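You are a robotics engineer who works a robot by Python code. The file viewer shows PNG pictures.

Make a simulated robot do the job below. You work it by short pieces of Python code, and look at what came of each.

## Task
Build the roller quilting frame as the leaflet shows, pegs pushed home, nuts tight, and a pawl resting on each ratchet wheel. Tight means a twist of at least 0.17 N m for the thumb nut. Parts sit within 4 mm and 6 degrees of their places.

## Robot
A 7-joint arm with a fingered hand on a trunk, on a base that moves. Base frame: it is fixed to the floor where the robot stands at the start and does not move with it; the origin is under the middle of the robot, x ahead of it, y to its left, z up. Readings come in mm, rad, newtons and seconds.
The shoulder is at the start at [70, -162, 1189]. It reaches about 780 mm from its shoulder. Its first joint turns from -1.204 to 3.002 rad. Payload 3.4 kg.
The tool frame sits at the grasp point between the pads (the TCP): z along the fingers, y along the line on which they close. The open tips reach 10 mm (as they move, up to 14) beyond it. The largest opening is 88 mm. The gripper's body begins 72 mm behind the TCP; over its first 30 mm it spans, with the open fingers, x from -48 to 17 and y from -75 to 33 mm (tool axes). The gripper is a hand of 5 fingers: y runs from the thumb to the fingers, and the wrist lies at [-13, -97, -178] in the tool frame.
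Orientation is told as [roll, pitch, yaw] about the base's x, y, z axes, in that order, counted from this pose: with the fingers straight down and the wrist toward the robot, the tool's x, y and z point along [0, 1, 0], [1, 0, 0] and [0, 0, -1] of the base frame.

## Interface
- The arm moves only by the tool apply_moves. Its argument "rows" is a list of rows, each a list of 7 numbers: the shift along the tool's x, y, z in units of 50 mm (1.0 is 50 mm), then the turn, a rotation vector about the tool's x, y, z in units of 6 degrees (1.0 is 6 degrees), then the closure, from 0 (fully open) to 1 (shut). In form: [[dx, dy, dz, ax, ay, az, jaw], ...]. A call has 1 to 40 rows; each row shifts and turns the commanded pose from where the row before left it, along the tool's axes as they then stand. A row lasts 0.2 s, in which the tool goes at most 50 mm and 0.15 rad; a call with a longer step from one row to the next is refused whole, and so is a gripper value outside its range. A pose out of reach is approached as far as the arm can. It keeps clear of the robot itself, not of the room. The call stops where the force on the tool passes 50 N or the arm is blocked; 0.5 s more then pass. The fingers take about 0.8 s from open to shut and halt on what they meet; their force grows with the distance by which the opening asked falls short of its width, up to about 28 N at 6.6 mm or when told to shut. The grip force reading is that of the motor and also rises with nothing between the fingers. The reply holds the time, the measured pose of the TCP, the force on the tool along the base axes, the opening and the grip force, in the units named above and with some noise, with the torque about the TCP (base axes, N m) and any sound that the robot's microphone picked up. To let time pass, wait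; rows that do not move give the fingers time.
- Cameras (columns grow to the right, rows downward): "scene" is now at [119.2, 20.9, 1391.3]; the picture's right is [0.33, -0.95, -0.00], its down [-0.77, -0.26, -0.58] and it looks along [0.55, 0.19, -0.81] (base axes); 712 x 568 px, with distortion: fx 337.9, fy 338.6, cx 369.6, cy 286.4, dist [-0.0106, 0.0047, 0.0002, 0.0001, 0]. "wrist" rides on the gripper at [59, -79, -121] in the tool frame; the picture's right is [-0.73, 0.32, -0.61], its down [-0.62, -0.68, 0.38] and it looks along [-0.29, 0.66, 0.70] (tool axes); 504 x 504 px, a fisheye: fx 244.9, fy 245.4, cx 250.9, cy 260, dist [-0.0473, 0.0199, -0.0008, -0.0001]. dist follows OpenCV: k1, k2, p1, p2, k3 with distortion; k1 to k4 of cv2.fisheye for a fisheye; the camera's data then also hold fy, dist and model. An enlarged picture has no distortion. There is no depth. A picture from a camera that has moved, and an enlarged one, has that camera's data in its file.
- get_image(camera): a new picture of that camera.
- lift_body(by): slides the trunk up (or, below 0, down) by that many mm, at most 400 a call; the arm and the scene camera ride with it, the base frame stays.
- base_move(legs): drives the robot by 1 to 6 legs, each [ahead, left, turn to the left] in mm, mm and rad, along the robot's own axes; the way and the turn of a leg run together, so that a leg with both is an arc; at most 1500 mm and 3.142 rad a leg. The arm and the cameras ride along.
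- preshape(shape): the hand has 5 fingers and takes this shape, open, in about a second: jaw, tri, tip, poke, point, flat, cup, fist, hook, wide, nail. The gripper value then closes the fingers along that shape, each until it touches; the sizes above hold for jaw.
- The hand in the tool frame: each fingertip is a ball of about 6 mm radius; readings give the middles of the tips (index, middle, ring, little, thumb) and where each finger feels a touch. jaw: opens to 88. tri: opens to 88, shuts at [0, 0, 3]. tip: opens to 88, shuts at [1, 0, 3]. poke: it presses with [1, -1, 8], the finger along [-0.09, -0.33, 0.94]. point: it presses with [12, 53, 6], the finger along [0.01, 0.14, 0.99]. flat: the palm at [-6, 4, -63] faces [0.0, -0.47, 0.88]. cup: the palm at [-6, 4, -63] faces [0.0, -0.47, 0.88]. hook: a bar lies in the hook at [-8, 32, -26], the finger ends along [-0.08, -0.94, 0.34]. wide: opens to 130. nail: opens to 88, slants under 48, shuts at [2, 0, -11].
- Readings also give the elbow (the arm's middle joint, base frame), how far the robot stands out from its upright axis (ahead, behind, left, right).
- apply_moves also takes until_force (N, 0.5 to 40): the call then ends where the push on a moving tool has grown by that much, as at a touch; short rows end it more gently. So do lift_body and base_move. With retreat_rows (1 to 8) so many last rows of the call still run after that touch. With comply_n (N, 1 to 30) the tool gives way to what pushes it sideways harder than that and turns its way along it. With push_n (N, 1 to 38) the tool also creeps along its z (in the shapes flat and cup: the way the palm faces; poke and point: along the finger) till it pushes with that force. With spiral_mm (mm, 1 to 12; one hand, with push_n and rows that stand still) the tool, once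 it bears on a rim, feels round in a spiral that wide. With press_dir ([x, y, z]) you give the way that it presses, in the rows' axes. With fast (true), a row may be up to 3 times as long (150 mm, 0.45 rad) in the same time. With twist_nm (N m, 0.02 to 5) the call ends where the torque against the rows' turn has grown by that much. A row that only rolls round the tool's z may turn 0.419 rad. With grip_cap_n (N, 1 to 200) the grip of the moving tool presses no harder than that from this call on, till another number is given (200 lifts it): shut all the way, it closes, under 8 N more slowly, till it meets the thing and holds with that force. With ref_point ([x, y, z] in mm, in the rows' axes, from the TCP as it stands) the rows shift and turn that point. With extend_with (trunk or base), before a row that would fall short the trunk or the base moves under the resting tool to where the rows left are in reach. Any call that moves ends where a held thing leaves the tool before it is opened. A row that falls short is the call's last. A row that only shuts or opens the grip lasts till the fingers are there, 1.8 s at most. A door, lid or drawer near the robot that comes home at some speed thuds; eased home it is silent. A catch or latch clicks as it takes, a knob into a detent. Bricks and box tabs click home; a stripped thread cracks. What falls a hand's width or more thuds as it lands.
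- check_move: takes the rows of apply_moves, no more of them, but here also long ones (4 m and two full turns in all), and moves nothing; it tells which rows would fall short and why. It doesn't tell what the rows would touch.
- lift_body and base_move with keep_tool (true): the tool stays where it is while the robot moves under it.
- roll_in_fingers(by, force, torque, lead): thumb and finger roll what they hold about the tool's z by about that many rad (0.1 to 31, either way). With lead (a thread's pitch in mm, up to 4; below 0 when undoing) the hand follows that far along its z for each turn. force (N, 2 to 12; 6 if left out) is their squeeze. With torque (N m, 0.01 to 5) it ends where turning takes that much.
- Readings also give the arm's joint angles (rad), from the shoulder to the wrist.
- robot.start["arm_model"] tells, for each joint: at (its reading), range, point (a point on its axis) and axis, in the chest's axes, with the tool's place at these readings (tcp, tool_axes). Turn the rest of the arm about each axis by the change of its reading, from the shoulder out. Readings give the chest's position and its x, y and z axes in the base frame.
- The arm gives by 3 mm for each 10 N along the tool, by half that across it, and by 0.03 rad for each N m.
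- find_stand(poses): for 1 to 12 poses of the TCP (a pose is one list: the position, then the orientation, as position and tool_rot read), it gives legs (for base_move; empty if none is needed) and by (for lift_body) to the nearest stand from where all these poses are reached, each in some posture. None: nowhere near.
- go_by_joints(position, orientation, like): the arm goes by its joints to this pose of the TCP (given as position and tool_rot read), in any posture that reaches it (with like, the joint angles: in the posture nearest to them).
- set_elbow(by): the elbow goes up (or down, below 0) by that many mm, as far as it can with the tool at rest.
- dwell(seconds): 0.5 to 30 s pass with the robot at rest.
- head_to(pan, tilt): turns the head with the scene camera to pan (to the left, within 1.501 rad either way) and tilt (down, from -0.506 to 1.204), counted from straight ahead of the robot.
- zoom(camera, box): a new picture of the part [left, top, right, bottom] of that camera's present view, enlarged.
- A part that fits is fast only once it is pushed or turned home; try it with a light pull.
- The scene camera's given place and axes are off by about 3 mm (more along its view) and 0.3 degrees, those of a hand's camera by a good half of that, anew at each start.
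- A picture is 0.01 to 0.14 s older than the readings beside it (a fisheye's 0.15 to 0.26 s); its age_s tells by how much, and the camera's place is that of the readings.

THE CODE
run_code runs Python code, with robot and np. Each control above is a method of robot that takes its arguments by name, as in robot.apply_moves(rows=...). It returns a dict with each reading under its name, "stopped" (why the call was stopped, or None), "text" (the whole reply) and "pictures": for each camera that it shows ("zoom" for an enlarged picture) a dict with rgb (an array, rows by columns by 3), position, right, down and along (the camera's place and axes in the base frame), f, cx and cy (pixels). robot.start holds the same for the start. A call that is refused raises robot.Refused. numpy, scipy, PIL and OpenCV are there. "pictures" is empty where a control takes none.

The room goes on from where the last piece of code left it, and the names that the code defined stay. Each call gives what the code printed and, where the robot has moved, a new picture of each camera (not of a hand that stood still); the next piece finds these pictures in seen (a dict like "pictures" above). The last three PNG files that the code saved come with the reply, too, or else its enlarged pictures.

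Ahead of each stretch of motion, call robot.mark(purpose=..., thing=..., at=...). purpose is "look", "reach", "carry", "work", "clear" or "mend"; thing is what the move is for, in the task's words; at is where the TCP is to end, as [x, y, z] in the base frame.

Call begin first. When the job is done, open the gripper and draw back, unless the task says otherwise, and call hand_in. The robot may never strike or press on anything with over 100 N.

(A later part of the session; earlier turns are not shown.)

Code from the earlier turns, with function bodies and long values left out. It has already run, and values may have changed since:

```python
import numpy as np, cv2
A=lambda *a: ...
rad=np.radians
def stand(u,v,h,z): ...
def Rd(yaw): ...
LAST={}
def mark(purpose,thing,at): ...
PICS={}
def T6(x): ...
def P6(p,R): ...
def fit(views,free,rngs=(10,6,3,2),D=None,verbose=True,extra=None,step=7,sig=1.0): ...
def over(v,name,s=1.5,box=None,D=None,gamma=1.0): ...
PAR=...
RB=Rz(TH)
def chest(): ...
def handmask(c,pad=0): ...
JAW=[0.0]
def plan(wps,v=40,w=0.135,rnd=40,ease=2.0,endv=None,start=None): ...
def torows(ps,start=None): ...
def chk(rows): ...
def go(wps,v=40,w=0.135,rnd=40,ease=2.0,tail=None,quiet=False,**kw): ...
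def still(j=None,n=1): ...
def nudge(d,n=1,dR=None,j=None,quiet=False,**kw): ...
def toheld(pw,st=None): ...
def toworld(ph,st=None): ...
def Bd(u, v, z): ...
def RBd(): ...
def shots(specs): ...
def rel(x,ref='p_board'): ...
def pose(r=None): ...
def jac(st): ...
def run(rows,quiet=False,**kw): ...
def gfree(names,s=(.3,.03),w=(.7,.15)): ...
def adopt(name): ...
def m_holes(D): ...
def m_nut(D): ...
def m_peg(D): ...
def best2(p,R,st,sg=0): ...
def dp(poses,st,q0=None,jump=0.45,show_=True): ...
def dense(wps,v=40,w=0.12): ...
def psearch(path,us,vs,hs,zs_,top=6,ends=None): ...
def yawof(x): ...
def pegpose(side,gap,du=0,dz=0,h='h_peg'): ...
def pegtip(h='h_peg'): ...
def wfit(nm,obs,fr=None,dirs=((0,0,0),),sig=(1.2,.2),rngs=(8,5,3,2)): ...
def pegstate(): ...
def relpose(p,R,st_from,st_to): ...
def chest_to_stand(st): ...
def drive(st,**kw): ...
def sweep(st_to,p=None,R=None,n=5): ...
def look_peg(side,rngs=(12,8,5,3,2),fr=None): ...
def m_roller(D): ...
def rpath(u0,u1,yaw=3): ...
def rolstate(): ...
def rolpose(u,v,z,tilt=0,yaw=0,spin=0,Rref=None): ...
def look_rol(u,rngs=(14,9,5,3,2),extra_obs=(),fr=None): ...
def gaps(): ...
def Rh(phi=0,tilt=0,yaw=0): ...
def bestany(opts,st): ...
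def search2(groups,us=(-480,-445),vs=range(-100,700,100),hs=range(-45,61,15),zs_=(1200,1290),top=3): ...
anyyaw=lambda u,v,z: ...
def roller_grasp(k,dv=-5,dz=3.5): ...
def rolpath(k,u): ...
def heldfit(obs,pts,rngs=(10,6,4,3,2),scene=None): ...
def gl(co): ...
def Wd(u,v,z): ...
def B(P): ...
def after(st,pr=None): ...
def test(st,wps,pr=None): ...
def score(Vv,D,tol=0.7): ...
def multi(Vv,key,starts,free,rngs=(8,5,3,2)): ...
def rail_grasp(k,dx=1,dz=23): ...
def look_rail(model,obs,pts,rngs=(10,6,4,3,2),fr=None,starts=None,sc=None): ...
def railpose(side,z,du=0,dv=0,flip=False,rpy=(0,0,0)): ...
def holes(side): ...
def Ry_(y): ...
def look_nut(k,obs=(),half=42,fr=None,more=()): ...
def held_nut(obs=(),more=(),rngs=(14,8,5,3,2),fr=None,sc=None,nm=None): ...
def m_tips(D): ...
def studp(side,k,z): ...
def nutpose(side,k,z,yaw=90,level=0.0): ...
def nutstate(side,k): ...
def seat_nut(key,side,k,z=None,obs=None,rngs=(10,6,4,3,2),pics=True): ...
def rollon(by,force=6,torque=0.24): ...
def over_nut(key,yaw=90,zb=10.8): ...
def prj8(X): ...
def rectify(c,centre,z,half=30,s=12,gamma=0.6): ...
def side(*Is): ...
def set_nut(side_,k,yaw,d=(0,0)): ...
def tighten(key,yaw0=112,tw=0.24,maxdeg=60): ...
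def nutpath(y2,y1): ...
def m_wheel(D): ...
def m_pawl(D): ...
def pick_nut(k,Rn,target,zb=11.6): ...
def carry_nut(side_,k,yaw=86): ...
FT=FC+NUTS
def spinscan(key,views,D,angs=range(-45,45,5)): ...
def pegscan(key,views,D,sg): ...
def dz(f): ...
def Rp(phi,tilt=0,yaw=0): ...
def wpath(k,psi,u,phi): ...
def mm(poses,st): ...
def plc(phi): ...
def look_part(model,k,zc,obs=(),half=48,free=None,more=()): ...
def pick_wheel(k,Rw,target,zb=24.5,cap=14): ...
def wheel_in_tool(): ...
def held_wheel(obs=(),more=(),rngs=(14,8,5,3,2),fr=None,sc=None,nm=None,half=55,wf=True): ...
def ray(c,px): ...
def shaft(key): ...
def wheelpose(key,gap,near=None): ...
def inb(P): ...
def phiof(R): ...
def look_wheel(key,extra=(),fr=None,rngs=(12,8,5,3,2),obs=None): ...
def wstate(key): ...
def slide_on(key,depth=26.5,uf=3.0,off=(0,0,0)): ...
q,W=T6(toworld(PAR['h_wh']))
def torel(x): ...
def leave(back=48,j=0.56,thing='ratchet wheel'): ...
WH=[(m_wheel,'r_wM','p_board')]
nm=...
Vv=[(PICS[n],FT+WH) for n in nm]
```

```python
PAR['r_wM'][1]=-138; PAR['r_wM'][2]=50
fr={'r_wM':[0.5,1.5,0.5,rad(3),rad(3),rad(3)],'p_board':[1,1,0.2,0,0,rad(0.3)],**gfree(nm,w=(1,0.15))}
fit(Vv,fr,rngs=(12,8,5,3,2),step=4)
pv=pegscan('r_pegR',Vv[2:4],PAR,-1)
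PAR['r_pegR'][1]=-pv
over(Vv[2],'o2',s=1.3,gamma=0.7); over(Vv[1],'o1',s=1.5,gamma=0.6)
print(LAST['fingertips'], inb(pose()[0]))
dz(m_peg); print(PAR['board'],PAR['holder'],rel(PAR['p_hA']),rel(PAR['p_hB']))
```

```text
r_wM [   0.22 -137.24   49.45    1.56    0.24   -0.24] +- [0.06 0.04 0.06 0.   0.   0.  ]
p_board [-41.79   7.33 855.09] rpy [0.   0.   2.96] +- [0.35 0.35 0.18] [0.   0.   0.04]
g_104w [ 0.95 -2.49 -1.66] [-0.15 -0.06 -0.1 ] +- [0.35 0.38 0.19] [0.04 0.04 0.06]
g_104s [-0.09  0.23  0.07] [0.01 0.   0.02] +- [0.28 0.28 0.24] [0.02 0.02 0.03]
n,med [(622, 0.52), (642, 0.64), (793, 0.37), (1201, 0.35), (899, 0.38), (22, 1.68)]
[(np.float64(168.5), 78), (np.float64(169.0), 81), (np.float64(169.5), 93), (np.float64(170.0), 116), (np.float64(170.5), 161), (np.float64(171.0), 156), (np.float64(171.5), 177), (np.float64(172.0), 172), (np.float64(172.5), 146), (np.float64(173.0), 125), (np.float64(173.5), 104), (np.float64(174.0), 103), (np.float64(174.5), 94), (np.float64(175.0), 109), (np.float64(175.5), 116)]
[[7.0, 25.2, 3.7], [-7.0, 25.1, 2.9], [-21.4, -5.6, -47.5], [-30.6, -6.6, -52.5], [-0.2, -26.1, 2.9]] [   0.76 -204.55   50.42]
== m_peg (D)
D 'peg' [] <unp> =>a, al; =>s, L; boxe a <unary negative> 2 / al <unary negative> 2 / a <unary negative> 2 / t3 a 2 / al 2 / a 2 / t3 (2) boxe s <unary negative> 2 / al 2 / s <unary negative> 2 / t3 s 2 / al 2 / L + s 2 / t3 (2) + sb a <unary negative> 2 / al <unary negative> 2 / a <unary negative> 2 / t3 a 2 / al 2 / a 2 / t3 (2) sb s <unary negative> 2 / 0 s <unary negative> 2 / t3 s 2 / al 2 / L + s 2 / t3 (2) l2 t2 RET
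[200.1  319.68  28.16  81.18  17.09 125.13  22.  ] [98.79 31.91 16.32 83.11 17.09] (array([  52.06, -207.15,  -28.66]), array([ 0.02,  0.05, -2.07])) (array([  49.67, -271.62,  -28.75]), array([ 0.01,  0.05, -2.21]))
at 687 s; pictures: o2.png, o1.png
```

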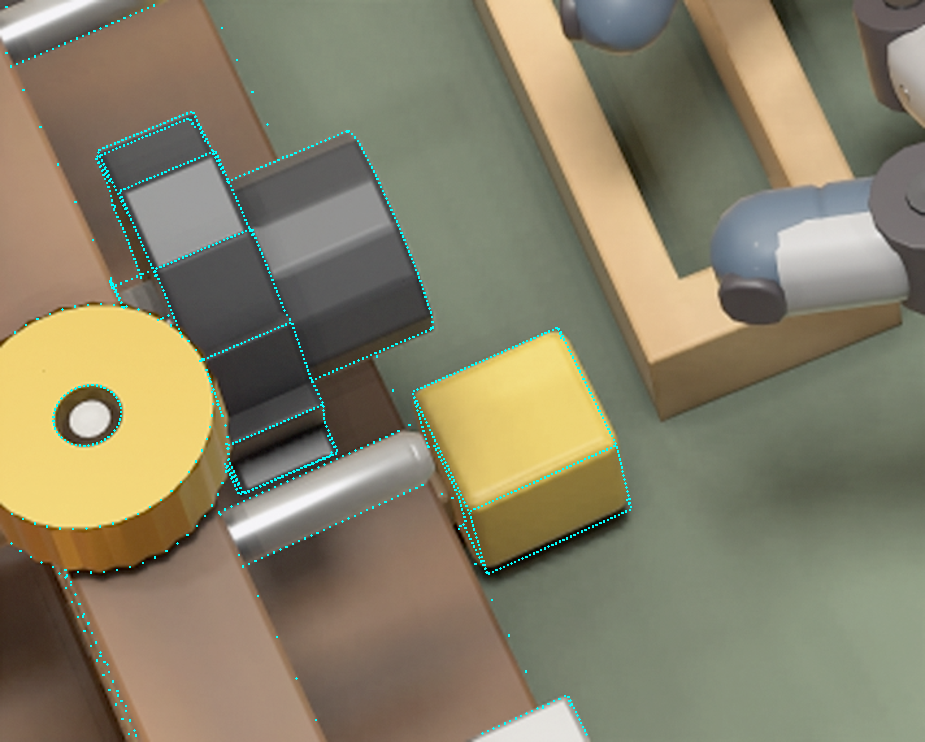

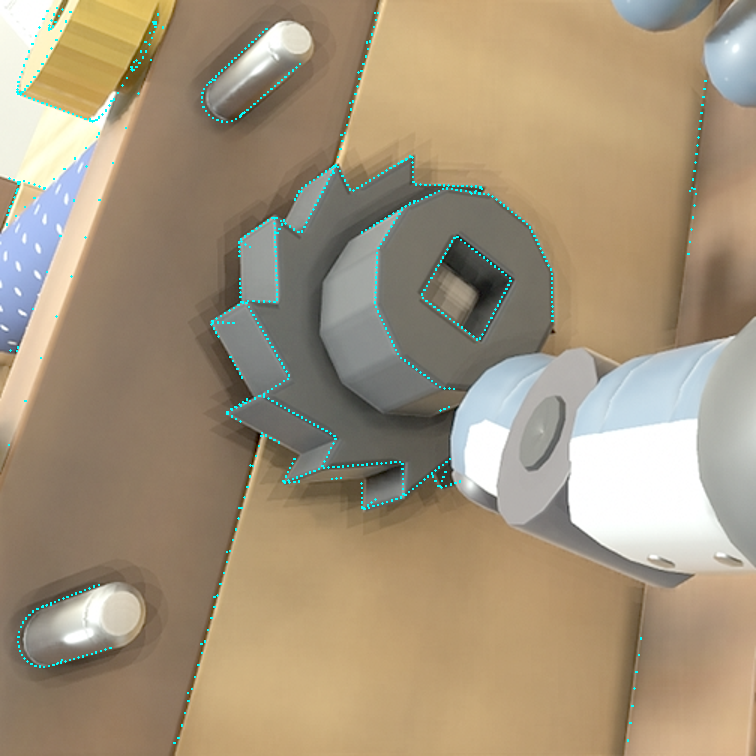

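```python
def nudge_wheel(key,rk,uf=1.8):
    p,R=pose(); tip,Q=shaft(key); ti=inb(tip)
    vend=PAR[rk][1]-PAR['wheel'][4]
    mark('mend','ratchet wheel',Bd(ti[0],ti[1]-12,ti[2]))
    go([(Bd(ti[0],vend-12.3-5,ti[2]),R,1)],v=10,tail=still(1,1),quiet=True)
    print(LAST['fingertips'])
    n=int((ti[1]-1-12.3+4-(vend-12.3-5))/1.3)+1
    r=nudge((0,1.3*n,0),n,until_force=uf)
    print(inb(pose()[0]))
    return r
r=nudge_wheel('r_cream','r_wM')
def look_set(keys,P,half=50,fr=None,obs=None,rngs=(12,8,5,3,2),more=()):
    obs=obs or FT+WH
    nm=shots([('wrist',None,0),('wrist',P,half),('scene',P,26),('scene',Bd(0,-140,45),62),('wrist',Bd(0,-140,60),120)]+list(more))
    for k in nm: handmask(PICS[k],0)
    wfit(nm,FT)
    Vv=[(PICS[n],obs) for n in nm]
    f={'p_board':[1,1,0.2,0,0,rad(0.3)],**gfree(nm,w=(1,0.15))}
    for k in keys: f[k]=[0.5,2,0.5,rad(3),rad(3),rad(3)]
    if fr: f.update(fr)
    fit(Vv,f,rngs=rngs,step=4); adopt(nm[0])
    over(Vv[1],'o1',s=1.5,gamma=0.6); over(Vv[2],'o2',s=1.3,gamma=0.7)
    return Vv,nm
PAR['r_wM'][1]=-133.5
Vv,nm=look_set(['r_wM'],Bd(0,-150,50))
```

```text
[[7.3, 2.0, 5.0], [-6.7, 2.8, 3.6], [-20.9, -6.6, -46.0], [-30.1, -7.0, -51.4], [0.2, -5.2, 2.7]]
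t 691.0 B [ -31.93 -161.29  906.01] rpy [91.73 14.31  1.48] (read-true [ 0.35  0.12 -0.01] ) F [-0.26 -0.25  0.3 ] T [-0.01 -0.03 -0.01] w 0.3 g 14.2 q [ 0.43  0.8  -1.23  1.4   0.32  0.55  2.22] stop: stopped in row 11: the force on the tool changed by as much as was asked; the commanded pose now lies on the row's line, as far along as the tool got
    {'stopped in row 11': "the force on the tool changed by as much as was asked; the commanded pose now lies on the row's line, as far along as the tool got"}
[   1.13 -168.91   50.92]
p_board [-42.18   7.45 855.04] rpy [0.   0.   3.05] +- [0.35 0.35 0.18] [0.   0.   0.04]
g_105w [ 0.9  -2.18 -0.64] [-0.23 -0.02  0.04] +- [0.35 0.38 0.19] [0.04 0.04 0.06]
g_105s [-0.05  0.19  0.16] [-0.01  0.01  0.01] +- [0.28 0.28 0.24] [0.02 0.02 0.03]
r_wM [   0.56 -133.01   49.52    1.56    0.23   -0.24] +- [0.06 0.05 0.06 0.   0.   0.  ]
n,med [(683, 0.56), (529, 0.68), (880, 0.49), (1178, 0.43), (1074, 0.45)]
at 693 s; pictures: scene, wrist, o1.png, o2.png
```

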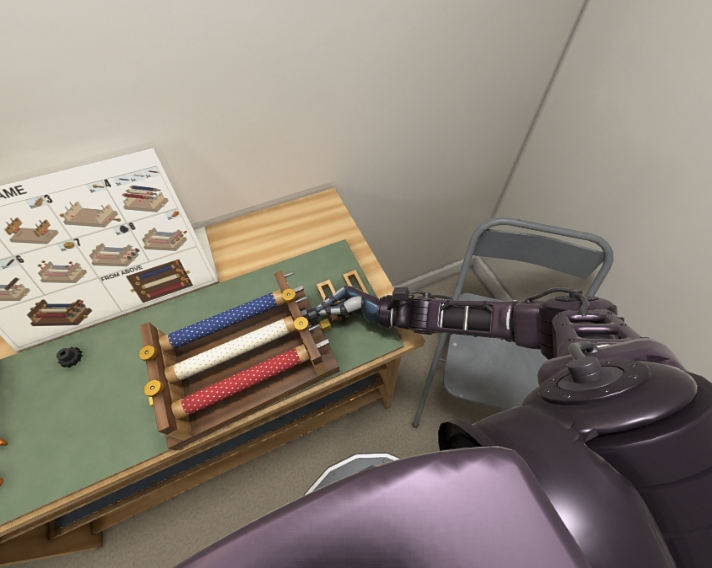

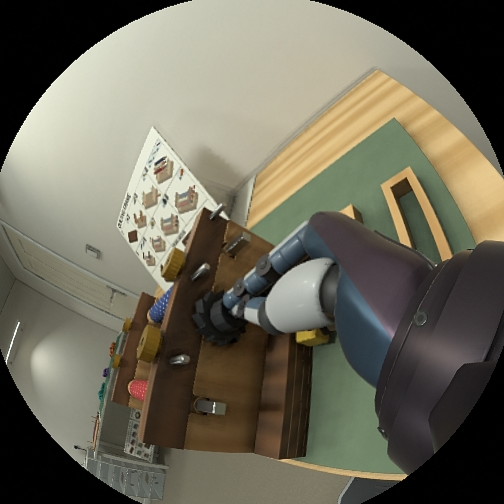

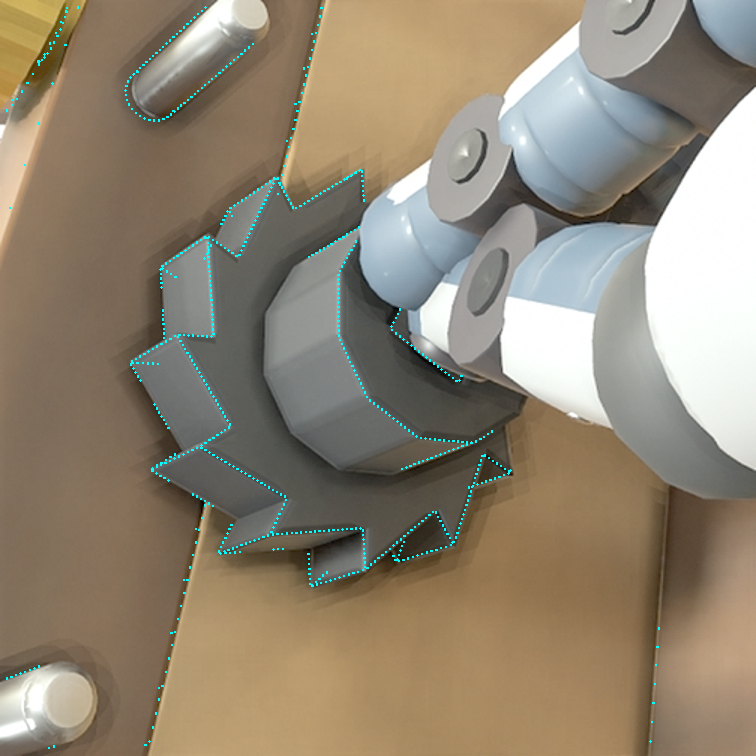

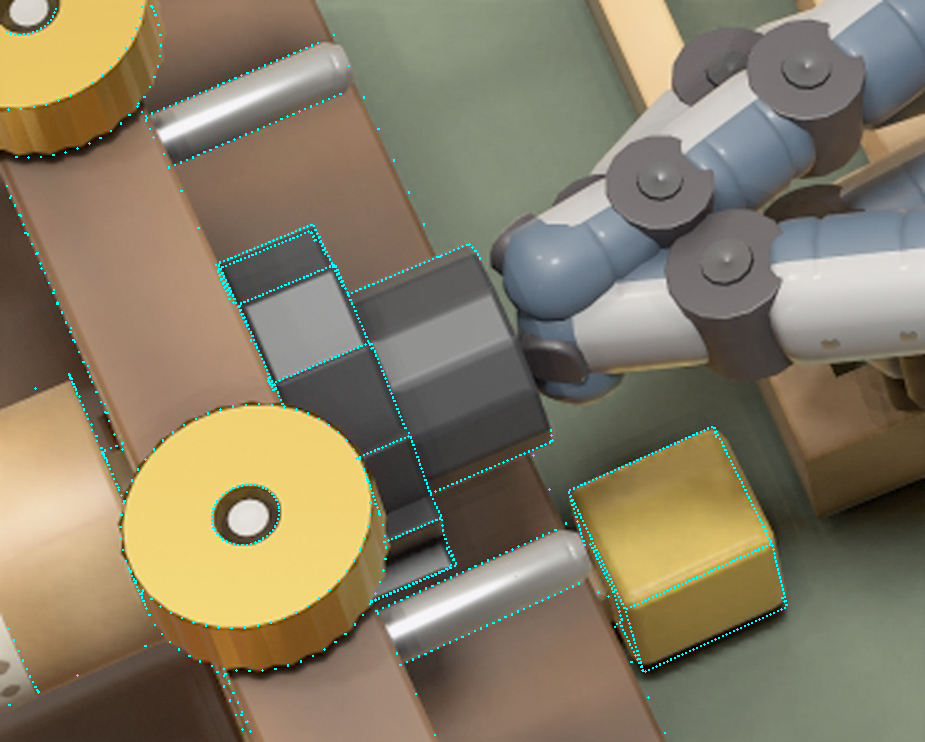

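```python
def pickstands(P,yaws,top=4,need=0.35,z=None):
    out=[]; z=z or chest()[3]
    for y in yaws:
        for u in (-455,-475):
            for v in range(-90,400,30):
                for h in range(0,71,10):
                    m=mm([(P,Rd(y)),(P+A(0,0,60),Rd(y))],(u,v,h,z))
                    if m>need: out.append((round(np.hypot(u+472,v+90)/250+abs(h)/45-0.8*min(m,0.7),2),y,(u,v,h),round(float(m),2)))
    out.sort()
    for y in yaws: print([o for o in out if o[1]==y][:top])
pickstands(PAR['p_w3'][:3]+A(0,0,24.5),(7,97))
pickstands(PAR['p_w2'][:3]+A(0,0,24.5),(10,100))
```

```text
[(np.float64(0.91), 7, (-455, 60, 30), 0.45), (np.float64(0.92), 7, (-455, 0, 40), 0.42), (np.float64(0.93), 7, (-475, 60, 30), 0.42), (np.float64(0.93), 7, (-455, 120, 20), 0.45)]
[(np.float64(1.11), 97, (-455, 90, 40), 0.63), (np.float64(1.12), 97, (-455, 150, 30), 0.64), (np.float64(1.15), 97, (-455, 60, 50), 0.74), (np.float64(1.16), 97, (-455, 30, 50), 0.54)]
[]
[(np.float64(1.32), 100, (-455, 90, 50), 0.65), (np.float64(1.34), 100, (-455, 150, 40), 0.63), (np.float64(1.35), 100, (-455, 120, 40), 0.48), (np.float64(1.36), 100, (-455, 180, 30), 0.48)]
at 693 s; pictures: none, as the robot has not moved
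```

```python
def away_rows(pre,yaw,j=0.5,back=32):
    p,R=pose(); b=inb(p)
    wps=[(Bd(b[0],b[1]-back,b[2]+2),R,JAW[0]),(Bd(b[0]*0.6+10,-222,150),Rp(phiof(R),35),j),(pre,Rd(yaw),j)]
    ps=plan(wps,42,0.13,[14,50],3)
    return ps,torows(ps)
pre=Wd(15,-125,1020)
ps,rows=away_rows(pre,-15)
print([inb(q_).round(0).tolist() for q_,_,_ in ps])
t=chk(rows); print(len(rows),t[:100])
pw=PAR['p_w3'][:3].copy()
if t.startswith('every row'):
    mark('reach','ratchet wheel',pw+A(0,0,24.5))
    run(rows); print(LAST['elbow'])
    for st in [(-460,60,30),(-460,90,30),(-460,60,38),(-460,120,25)]:
        S_=stand(*st,chest()[3])
        print(st,sweep(S_),test(S_,[(pw+A(0,0,68),Rd(7)),(pw+A(0,0,24),Rd(7)),(Wd(0,290,1020),Rd(10))])[:100])
```

```text
[[2.0, -179.0, 51.0], [2.0, -199.0, 54.0], [3.0, -206.0, 67.0], [5.0, -210.0, 87.0], [7.0, -213.0, 106.0], [9.0, -214.0, 123.0], [13.0, -210.0, 137.0], [17.0, -205.0, 145.0], [21.0, -198.0, 150.0], [25.0, -190.0, 155.0], [30.0, -179.0, 157.0], [35.0, -168.0, 159.0], [40.0, -157.0, 161.0], [44.0, -148.0, 163.0], [47.0, -141.0, 164.0], [49.0, -137.0, 165.0], [50.0, -135.0, 165.0]]
17 every row is in reach
fingertips at the last pose, as now bent (base frame): [[635.0, -28.0, 1019.0]
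t 698.2 B [  15.77 -121.24 1022.28] rpy [  0.04   0.06 -15.02] (read-true [ 0.31  0.21 -0.28] ) F [-0.02 -1.02  0.7 ] T [-0.01  0.    0.05] w 43.4 g 0.0 q [ 1.84  0.31 -2.22  1.99  0.94 -1.24  2.16] stop: None
[558.6, -255.2, 1348.4]
(-460, 60, 30) [([-472.0, -91.0], [16.0, -121.0, 1022.0]), ([-464.0, -61.0], [25.0, -41.0, 1022.0]), ([-458.0, -31.0], [26.0, 39.0, 1022.0]), ([-455.0, -1.0], [18.0, 120.0, 1022.0]), ([-456.0, 30.0], [3.0, 199.0, 1022.0]), ([-460.0, 60.0], [-21.0, 276.0, 1022.0])] every row is in reach
fingertips at the last pose, as now bent (base frame): [[687.0, -24.0, 1016.0]
(-460, 90, 30) [([-472.0, -91.0], [16.0, -121.0, 1022.0]), ([-462.0, -55.0], [26.0, -35.0, 1022.0]), ([-456.0, -19.0], [28.0, 51.0, 1022.0]), ([-454.0, 17.0], [20.0, 138.0, 1022.0]), ([-455.0, 54.0], [4.0, 223.0, 1022.0]), ([-460.0, 90.0], [-21.0, 306.0, 1022.0])] every row is in reach
fingertips at the last pose, as now bent (base frame): [[678.0, -53.0, 1016.0]
(-460, 60, 38) [([-472.0, -91.0], [16.0, -121.0, 1022.0]), ([-462.0, -62.0], [26.0, -28.0, 1022.0]), ([-455.0, -32.0], [24.0, 66.0, 1022.0]), ([-453.0, -1.0], [9.0, 159.0, 1022.0]), ([-454.0, 30.0], [-17.0, 249.0, 1022.0]), ([-460.0, 60.0], [-55.0, 335.0, 1022.0])] every row is in reach
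fingertips at the last pose, as now bent (base frame): [[693.0, -100.0, 1017.0
(-460, 120, 25) [([-472.0, -91.0], [16.0, -121.0, 1022.0]), ([-463.0, -49.0], [26.0, -38.0, 1022.0]), ([-456.0, -7.0], [30.0, 47.0, 1022.0]), ([-454.0, 35.0], [26.0, 131.0, 1022.0]), ([-455.0, 78.0], [14.0, 214.0, 1022.0]), ([-460.0, 120.0], [-4.0, 297.0, 1022.0])] every row is in reach
fingertips at the last pose, as now bent (base frame): [[664.0, -37.0, 1016.0]
at 698 s; pictures: scene, wrist
```

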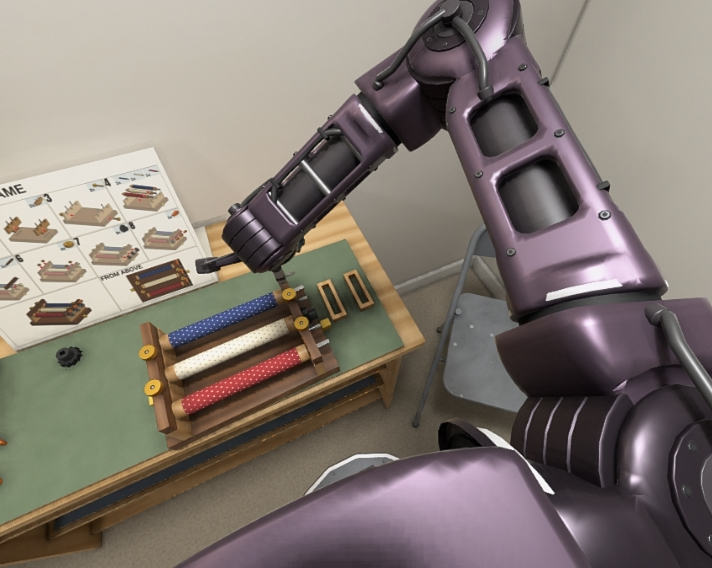

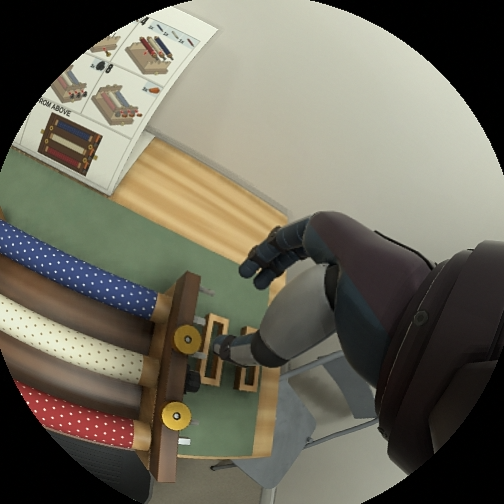

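```python
S_=stand(-460,90,30,chest()[3])
drive(S_)
Rw=Rd(8)
hov=pw+A(0,0,24.5+40)
rows=torows(plan([(hov+RB@A(-12,0,50),Rw,0.5),(hov,Rw,0.5)],40,0.12,35))+still(0.5,2)
t=chk(rows+[[0,0,0.8,0,0,0,0.5]]); print(t[:60])
if t.startswith('every row'):
    run(rows)
    Vv=look_part(m_wheel,'p_w3',13,obs=FT,free={'p_w3':[3,3,0.2,0,0,rad(3)],'p_board':[3,3,0.2,0,0,rad(0.5)]})
```

```text
t 700.5 B [ -21.1   307.48 1021.25] rpy [ 0.08  0.02 14.78] (read-true [ 0.25  0.47 -0.65] ) F [-1.01 -0.4   0.3 ] T [ 0.02 -0.   -0.01] w 43.4 g 0.1 q [ 1.84  0.31 -2.22  1.99  0.94 -1.24  2.16] stop: None
stand [-460.08   92.44 1287.  ] 30.0
every row is in reach
fingertips at the last pose, as now be
t 702.5 B [113.17 335.19 891.27] rpy [0.04 0.04 8.  ] (read-true [-0.08 -0.12 -0.07] ) F [-0.13  0.08 -0.13] T [ 0.02  0.02 -0.03] w 43.6 g 0.0 q [ 1.41  0.22 -2.15  1.13  0.89 -0.93  1.8 ] stop: None
p_w3 [113.15 335.7  826.38] rpy [ 0.    0.   16.25] +- [0.52 0.48 0.19] [0.   0.   0.16]
g_106w [0.49 0.29 0.64] [ 0.   -0.03 -0.02] +- [0.53 0.49 0.39] [0.1  0.11 0.11]
g_106s [-0.04 -0.04 -0.01] [-0.  0.  0.] +- [0.29 0.29 0.29] [0.03 0.03 0.03]
p_board [-42.5    8.67 855.04] rpy [0.   0.   3.11] +- [1.34 1.09 0.2 ] [0.   0.   0.44]
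n,med [(123, 0.34), (396, 0.69), (318, 0.5)]
tcp [113.72 335.37 891.91] part B [113.15 335.7  826.38] yaw 16.254678546644115 in tool [ 0.37 -0.5  65.53]
at 703 s; pictures: scene, wrist, o1.png, o2.png
```

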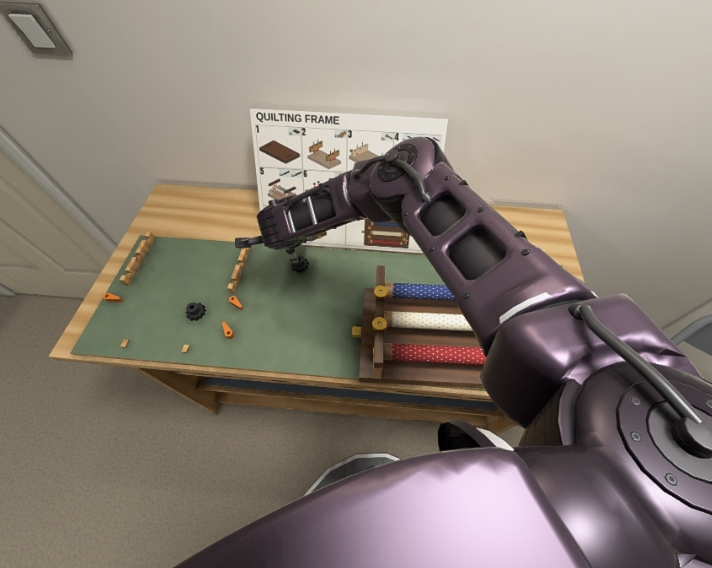

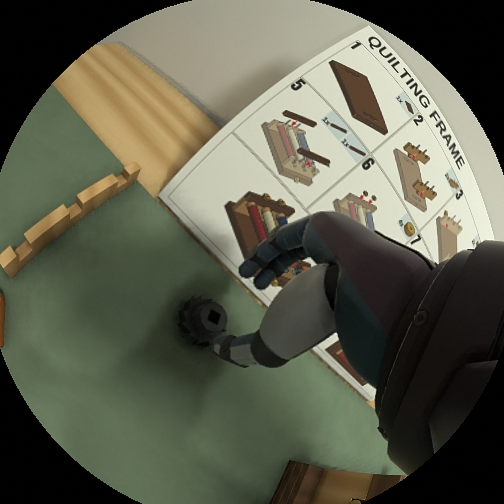

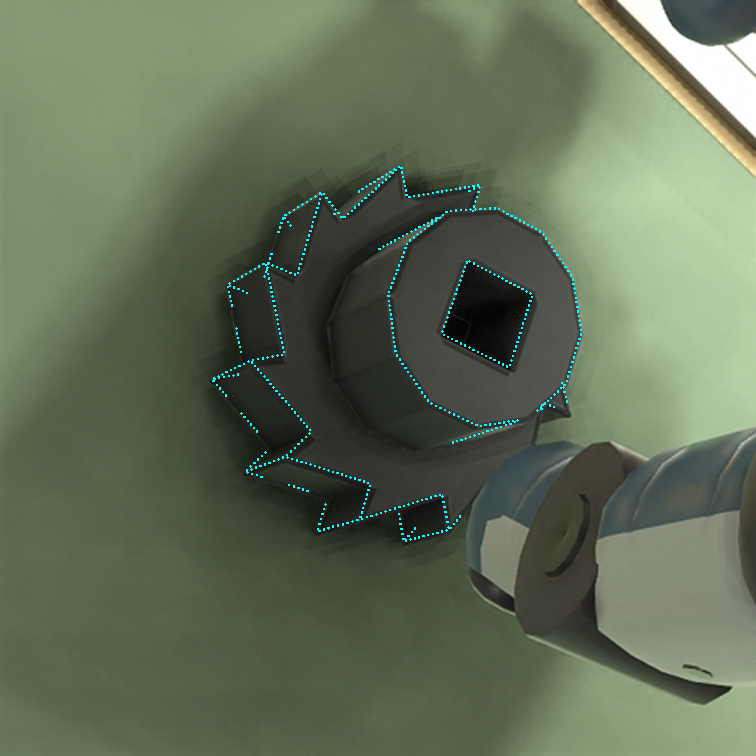

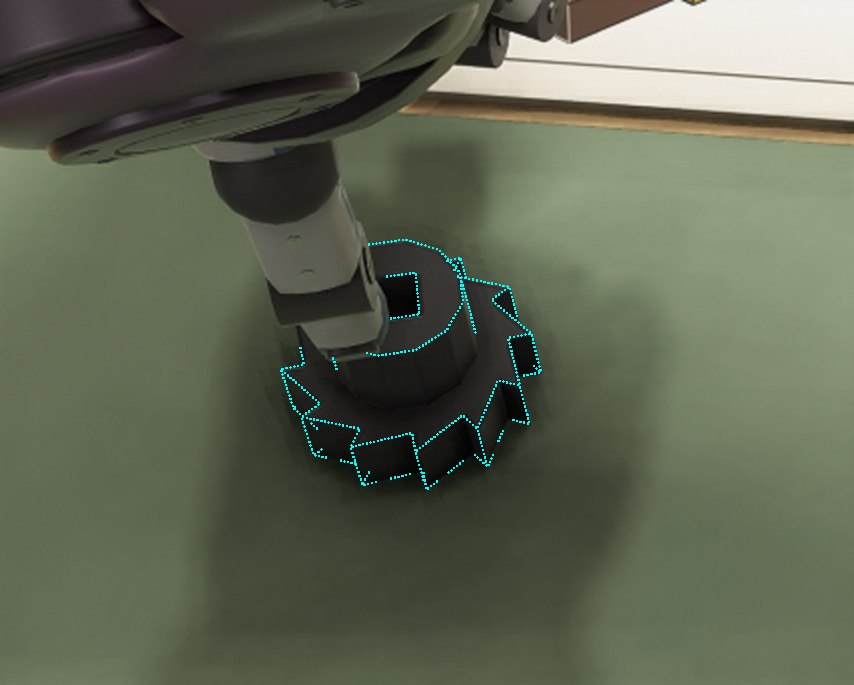

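```python
def pick_wheel(k,Rw,target,wps,zb=24.2,cap=11):
    pw=PAR[k][:3].copy()
    c0=pw-Rw@A(-0.4,-0.8,zb)
    rows=torows(plan([(c0+A(0,0,16),Rw,0.52),(c0,Rw,0.6)],13,0.1,8))+still(0.6,1)+still(1,1)
    r=run(rows,grip_cap_n=cap)
    tc=LAST.get('touch'); print(LAST['fingertips'])
    if r['stopped'] or not tc or tc[4] is None or tc[0] is None or tc[1] is None or LAST['width']<15:
        print('no hold'); return False
    PAR['h_wh']=toheld(PAR[k]); wheel_in_tool()
    p,R=pose()
    mark('carry','ratchet wheel',target)
    rows=torows(plan([(p+A(0,0,50),R,1)]+wps,40,0.12,30,3))+still(1,1)
    t=chk(rows)
    if not t.startswith('every row'): print(t); return False
    run(rows); print(LAST['fingertips'])
    return True
if pick_wheel('p_w3',Rw,Bd(66.6,-159,50),[(Wd(-20,300,1020),Rd(22),1)]):
    Vv=held_wheel(obs=FT,fr={'p_board':[2,2,0.2,0,0,rad(0.4)]})
    S_=stand(-472,-90,0,chest()[3])
    path=[(Bd(60,-215,150),Rp(-80,35)),(Bd(66,-222,50.2),Rp(-80)),(Bd(66,-159,50.2),Rp(-80))]
    print(sweep(S_),test(S_,path)[:200])
```

```text
t 705.3 B [113.57 336.09 850.72] rpy [0.02 0.   8.01] (read-true [-1.36  0.08  0.68] ) F [-0.14  0.2   0.27] T [ 0.02 -0.04  0.01] w 21.5 g 8.4 q [ 1.26  0.18 -2.06  0.95  0.81 -0.89  1.74] stop: None
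    {'touch': [[6.8, 17.7, 10.1], None, None, None, [-0.3, -15.0, 3.8]]}
[[7.1, 15.3, 3.6], [-6.0, 16.2, 2.0], [-20.7, -6.9, -47.4], [-31.2, -6.8, -52.4], [0.1, -17.1, 2.0]]
no hold
at 705 s; pictures: scene, wrist
```

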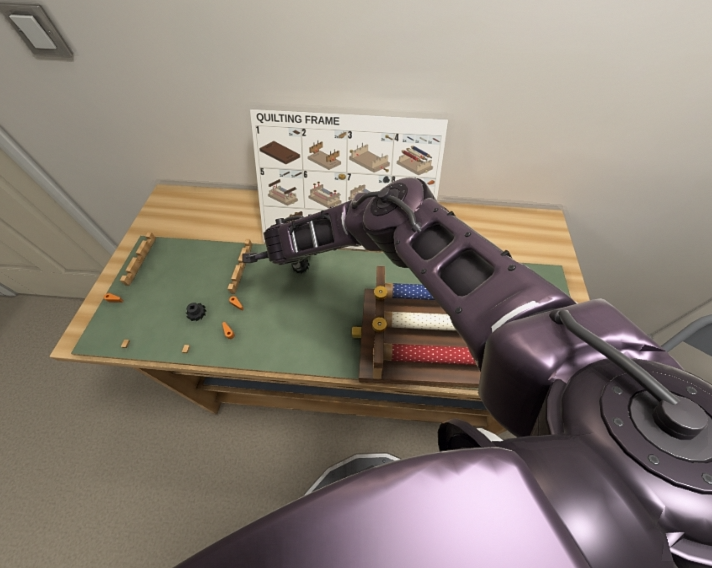

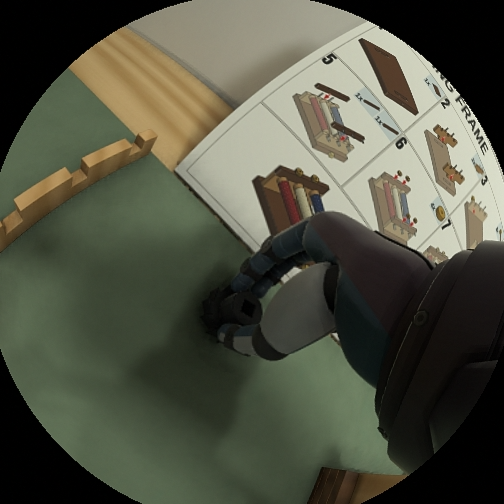

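```python
PAR['h_wh']=toheld(PAR['p_w3']); wheel_in_tool()
Vv=held_wheel(obs=FT,fr={'p_board':[2,2,0.2,0,0,rad(0.4)]})
print(LAST.get('touch'))
```

```text
face centre in tool [-0.34 -0.46 24.34] axis leans to x,y (deg) [-0.02  0.  ] hole spin about tool z -8.2
h_wh [-1.85 -2.62 24.02  2.33  2.11 -0.  ] +- [0.13 0.18 0.32 0.01 0.01 0.01]
g_107w [0.48 0.27 0.41] [ 0.01  0.01 -0.01] +- [0.58 0.53 0.69] [0.11 0.12 0.11]
g_107s [-0.05 -0.02 -0.03] [-0.01  0.01  0.  ] +- [0.29 0.29 0.29] [0.03 0.03 0.03]
p_board [-42.18   8.55 855.04] rpy [0.   0.   3.09] +- [1.16 1.56 0.2 ] [0.   0.   0.35]
n,med [(104, 0.39), (299, 0.41), (188, 0.4)]
face centre in tool [-1.85 -2.62 24.02] axis leans to x,y (deg) [0.02 0.04] hole spin about tool z -5.8
[[6.8, 17.7, 10.1], None, None, None, [-0.3, -15.0, 3.8]]
at 705 s; pictures: o1.png, o2.png
```

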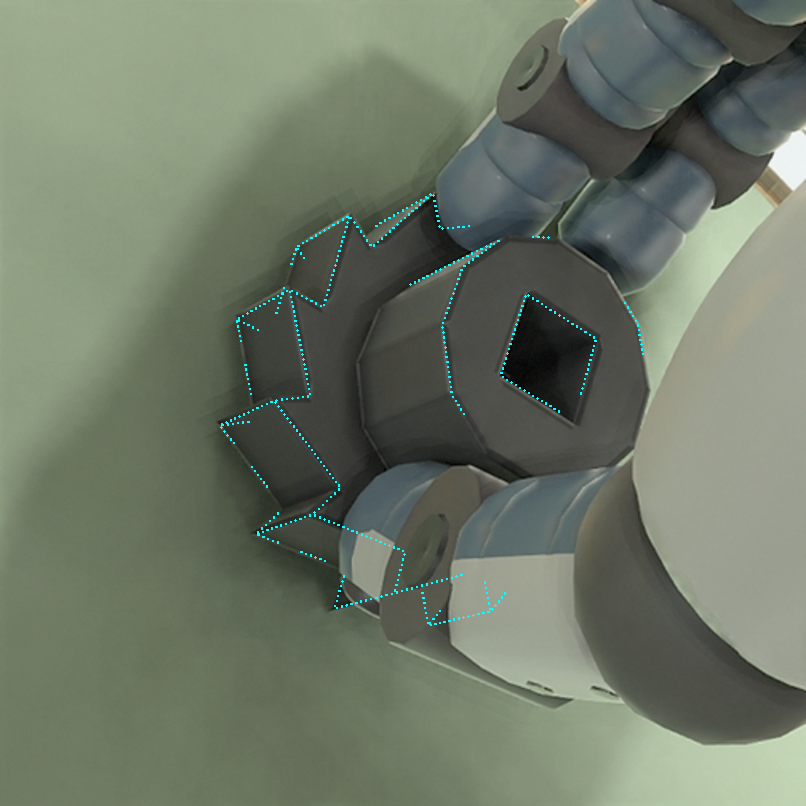

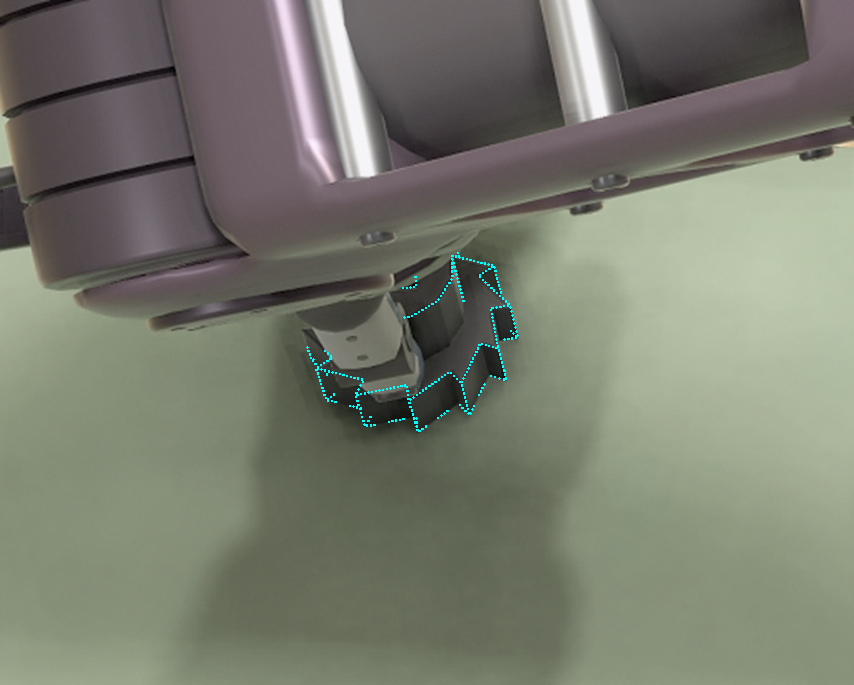

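```python
mark('reach','ratchet wheel',pose()[0]+A(0,0,1.3))
p,R=pose()
run(torows([(p+A(0,0,1.3),R,1)])+still(1,3),grip_cap_n=14); print(LAST['fingertips'])
Vv=held_wheel(obs=FT,fr={'p_board':[2,2,0.2,0,0,rad(0.4)]})
```

```text
t 707.0 B [113.87 336.11 852.39] rpy [0.04 0.01 8.  ] (read-true [-2.54 -1.18 -0.29] ) F [0.19 0.02 0.07] T [ 0.03  0.03 -0.01] w 18.6 g 14.3 q [ 1.26  0.18 -2.06  0.97  0.8  -0.89  1.74] stop: None
    {'touch': [[7.1, 18.2, 10.3], [-6.3, 10.6, 2.3], None, None, [-0.6, -13.6, 4.0]]}
[[7.7, 16.1, 4.0], [-7.8, 13.6, 2.0], [-20.7, -4.3, -55.5], [-31.1, -4.8, -59.3], [-0.1, -14.9, 2.0]]
h_wh [-1.81 -0.84 23.44  2.35  2.11  0.05] +- [0.12 0.17 0.31 0.01 0.01 0.01]
g_108w [-0.02 -0.2  -0.43] [ 0. -0. -0.] +- [0.58 0.53 0.69] [0.11 0.12 0.11]
g_108s [0.   0.03 0.03] [ 0. -0.  0.] +- [0.29 0.29 0.29] [0.03 0.03 0.03]
p_board [-42.34   8.2  855.04] rpy [0.  0.  3.1] +- [1.16 1.56 0.2 ] [0.   0.   0.35]
n,med [(95, 0.37), (277, 0.25), (198, 0.44)]
face centre in tool [-1.81 -0.84 23.44] axis leans to x,y (deg) [-0.69 -2.04] hole spin about tool z -6.2
at 707 s; pictures: scene, wrist, o1.png, o2.png
```

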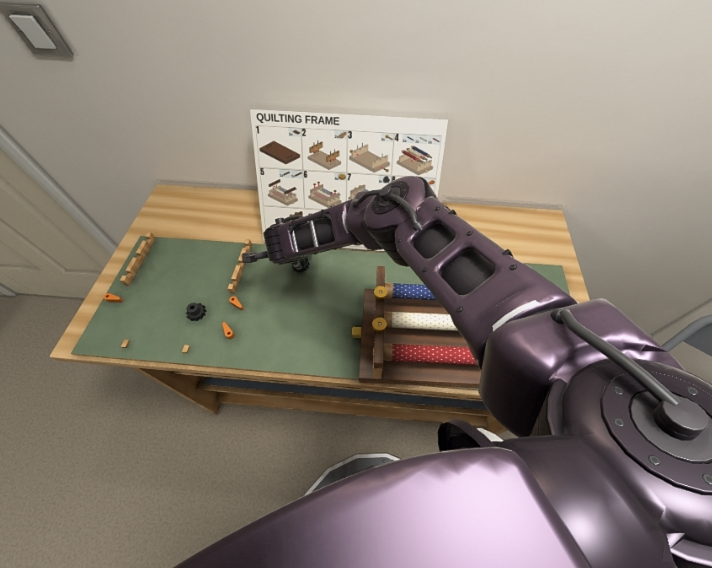

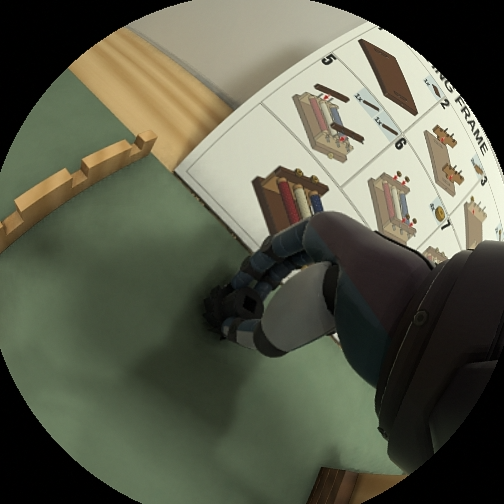

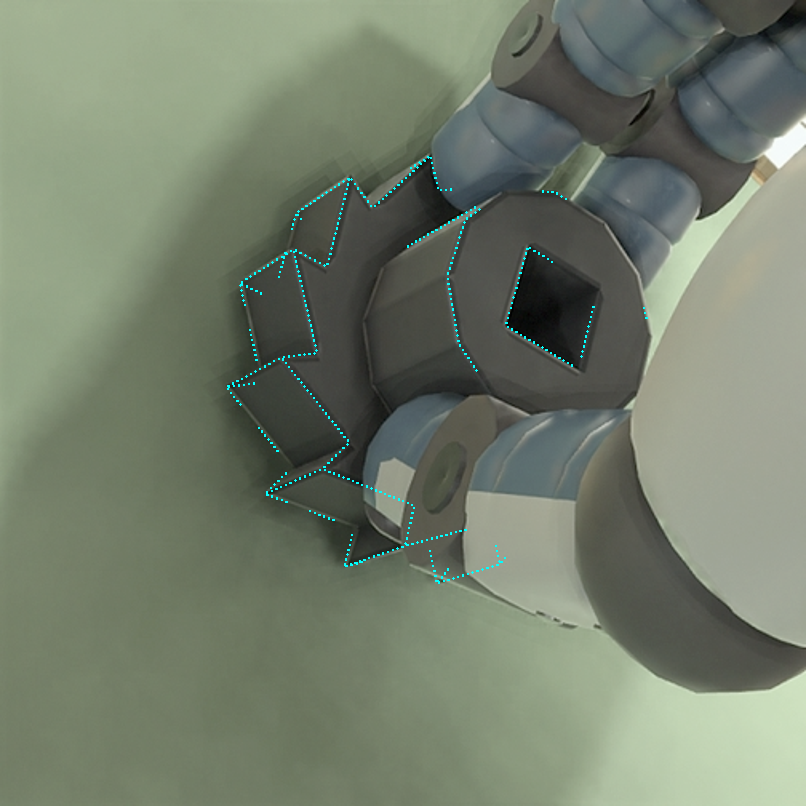

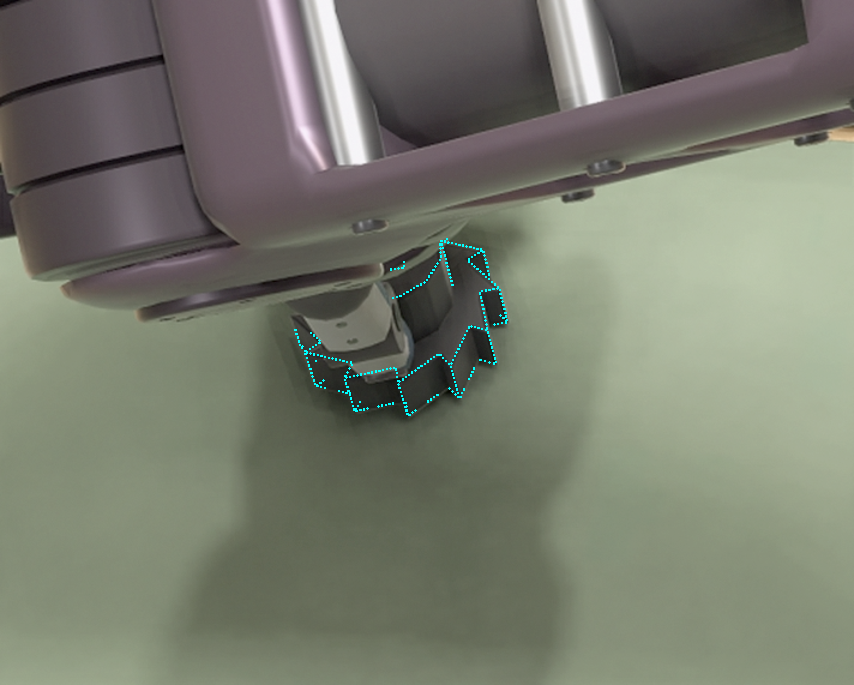

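```python
p,R=pose(); qw=T6(toworld(PAR['h_wh']))[0]
c0=A(qw[0],qw[1],PAR['p_w3'][2])-R@A(-0.4,-0.8,25.5)
mark('mend','ratchet wheel',c0)
run(torows([(A(p[0],p[1],c0[2]-0.3),R,0.62)])+torows([(c0,R,0.62)],start=(A(p[0],p[1],c0[2]-0.3),R))+still(0.62,1)+still(1,1),grip_cap_n=13); print(LAST['fingertips'])
PAR['h_wh'][:3]=[-0.4,-0.8,25.5]
Vv=held_wheel(obs=FT,fr={'p_board':[2,2,0.2,0,0,rad(0.4)]})
```

```text
t 709.7 B [113.84 334.49 851.86] rpy [0.04 0.01 7.99] (read-true [-1.19 -0.05 -0.26] ) F [0.   0.01 0.23] T [ 0.02 -0.05 -0.01] w 18.6 g 8.9 q [ 1.26  0.19 -2.06  0.97  0.8  -0.89  1.75] stop: None
    {'touch': [[5.1, 10.6, 2.4], [-5.0, 9.4, 2.8], None, None, [1.5, -12.2, 1.7]]}
[[8.3, 14.1, 3.0], [-7.3, 13.5, 2.9], [-21.1, -5.8, -49.1], [-30.3, -7.0, -54.5], [0.5, -15.9, 2.5]]
h_wh [ 0.71 -1.91 24.74  2.3   2.16  0.03] +- [0.12 0.18 0.32 0.01 0.01 0.01]
g_109w [0.1  0.4  0.06] [ 0.02  0.01 -0.04] +- [0.58 0.53 0.71] [0.12 0.12 0.11]
g_109s [-0.02 -0.04 -0.01] [-0.01  0.    0.  ] +- [0.29 0.29 0.3 ] [0.03 0.03 0.03]
p_board [-41.77   8.06 855.04] rpy [0.   0.   3.05] +- [1.15 1.4  0.2 ] [0.   0.   0.35]
n,med [(102, 0.41), (297, 0.29), (194, 0.58)]
face centre in tool [ 0.71 -1.91 24.74] axis leans to x,y (deg) [-0.12 -1.45] hole spin about tool z -3.5
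at 710 s; pictures: scene, wrist, o1.png, o2.png
```

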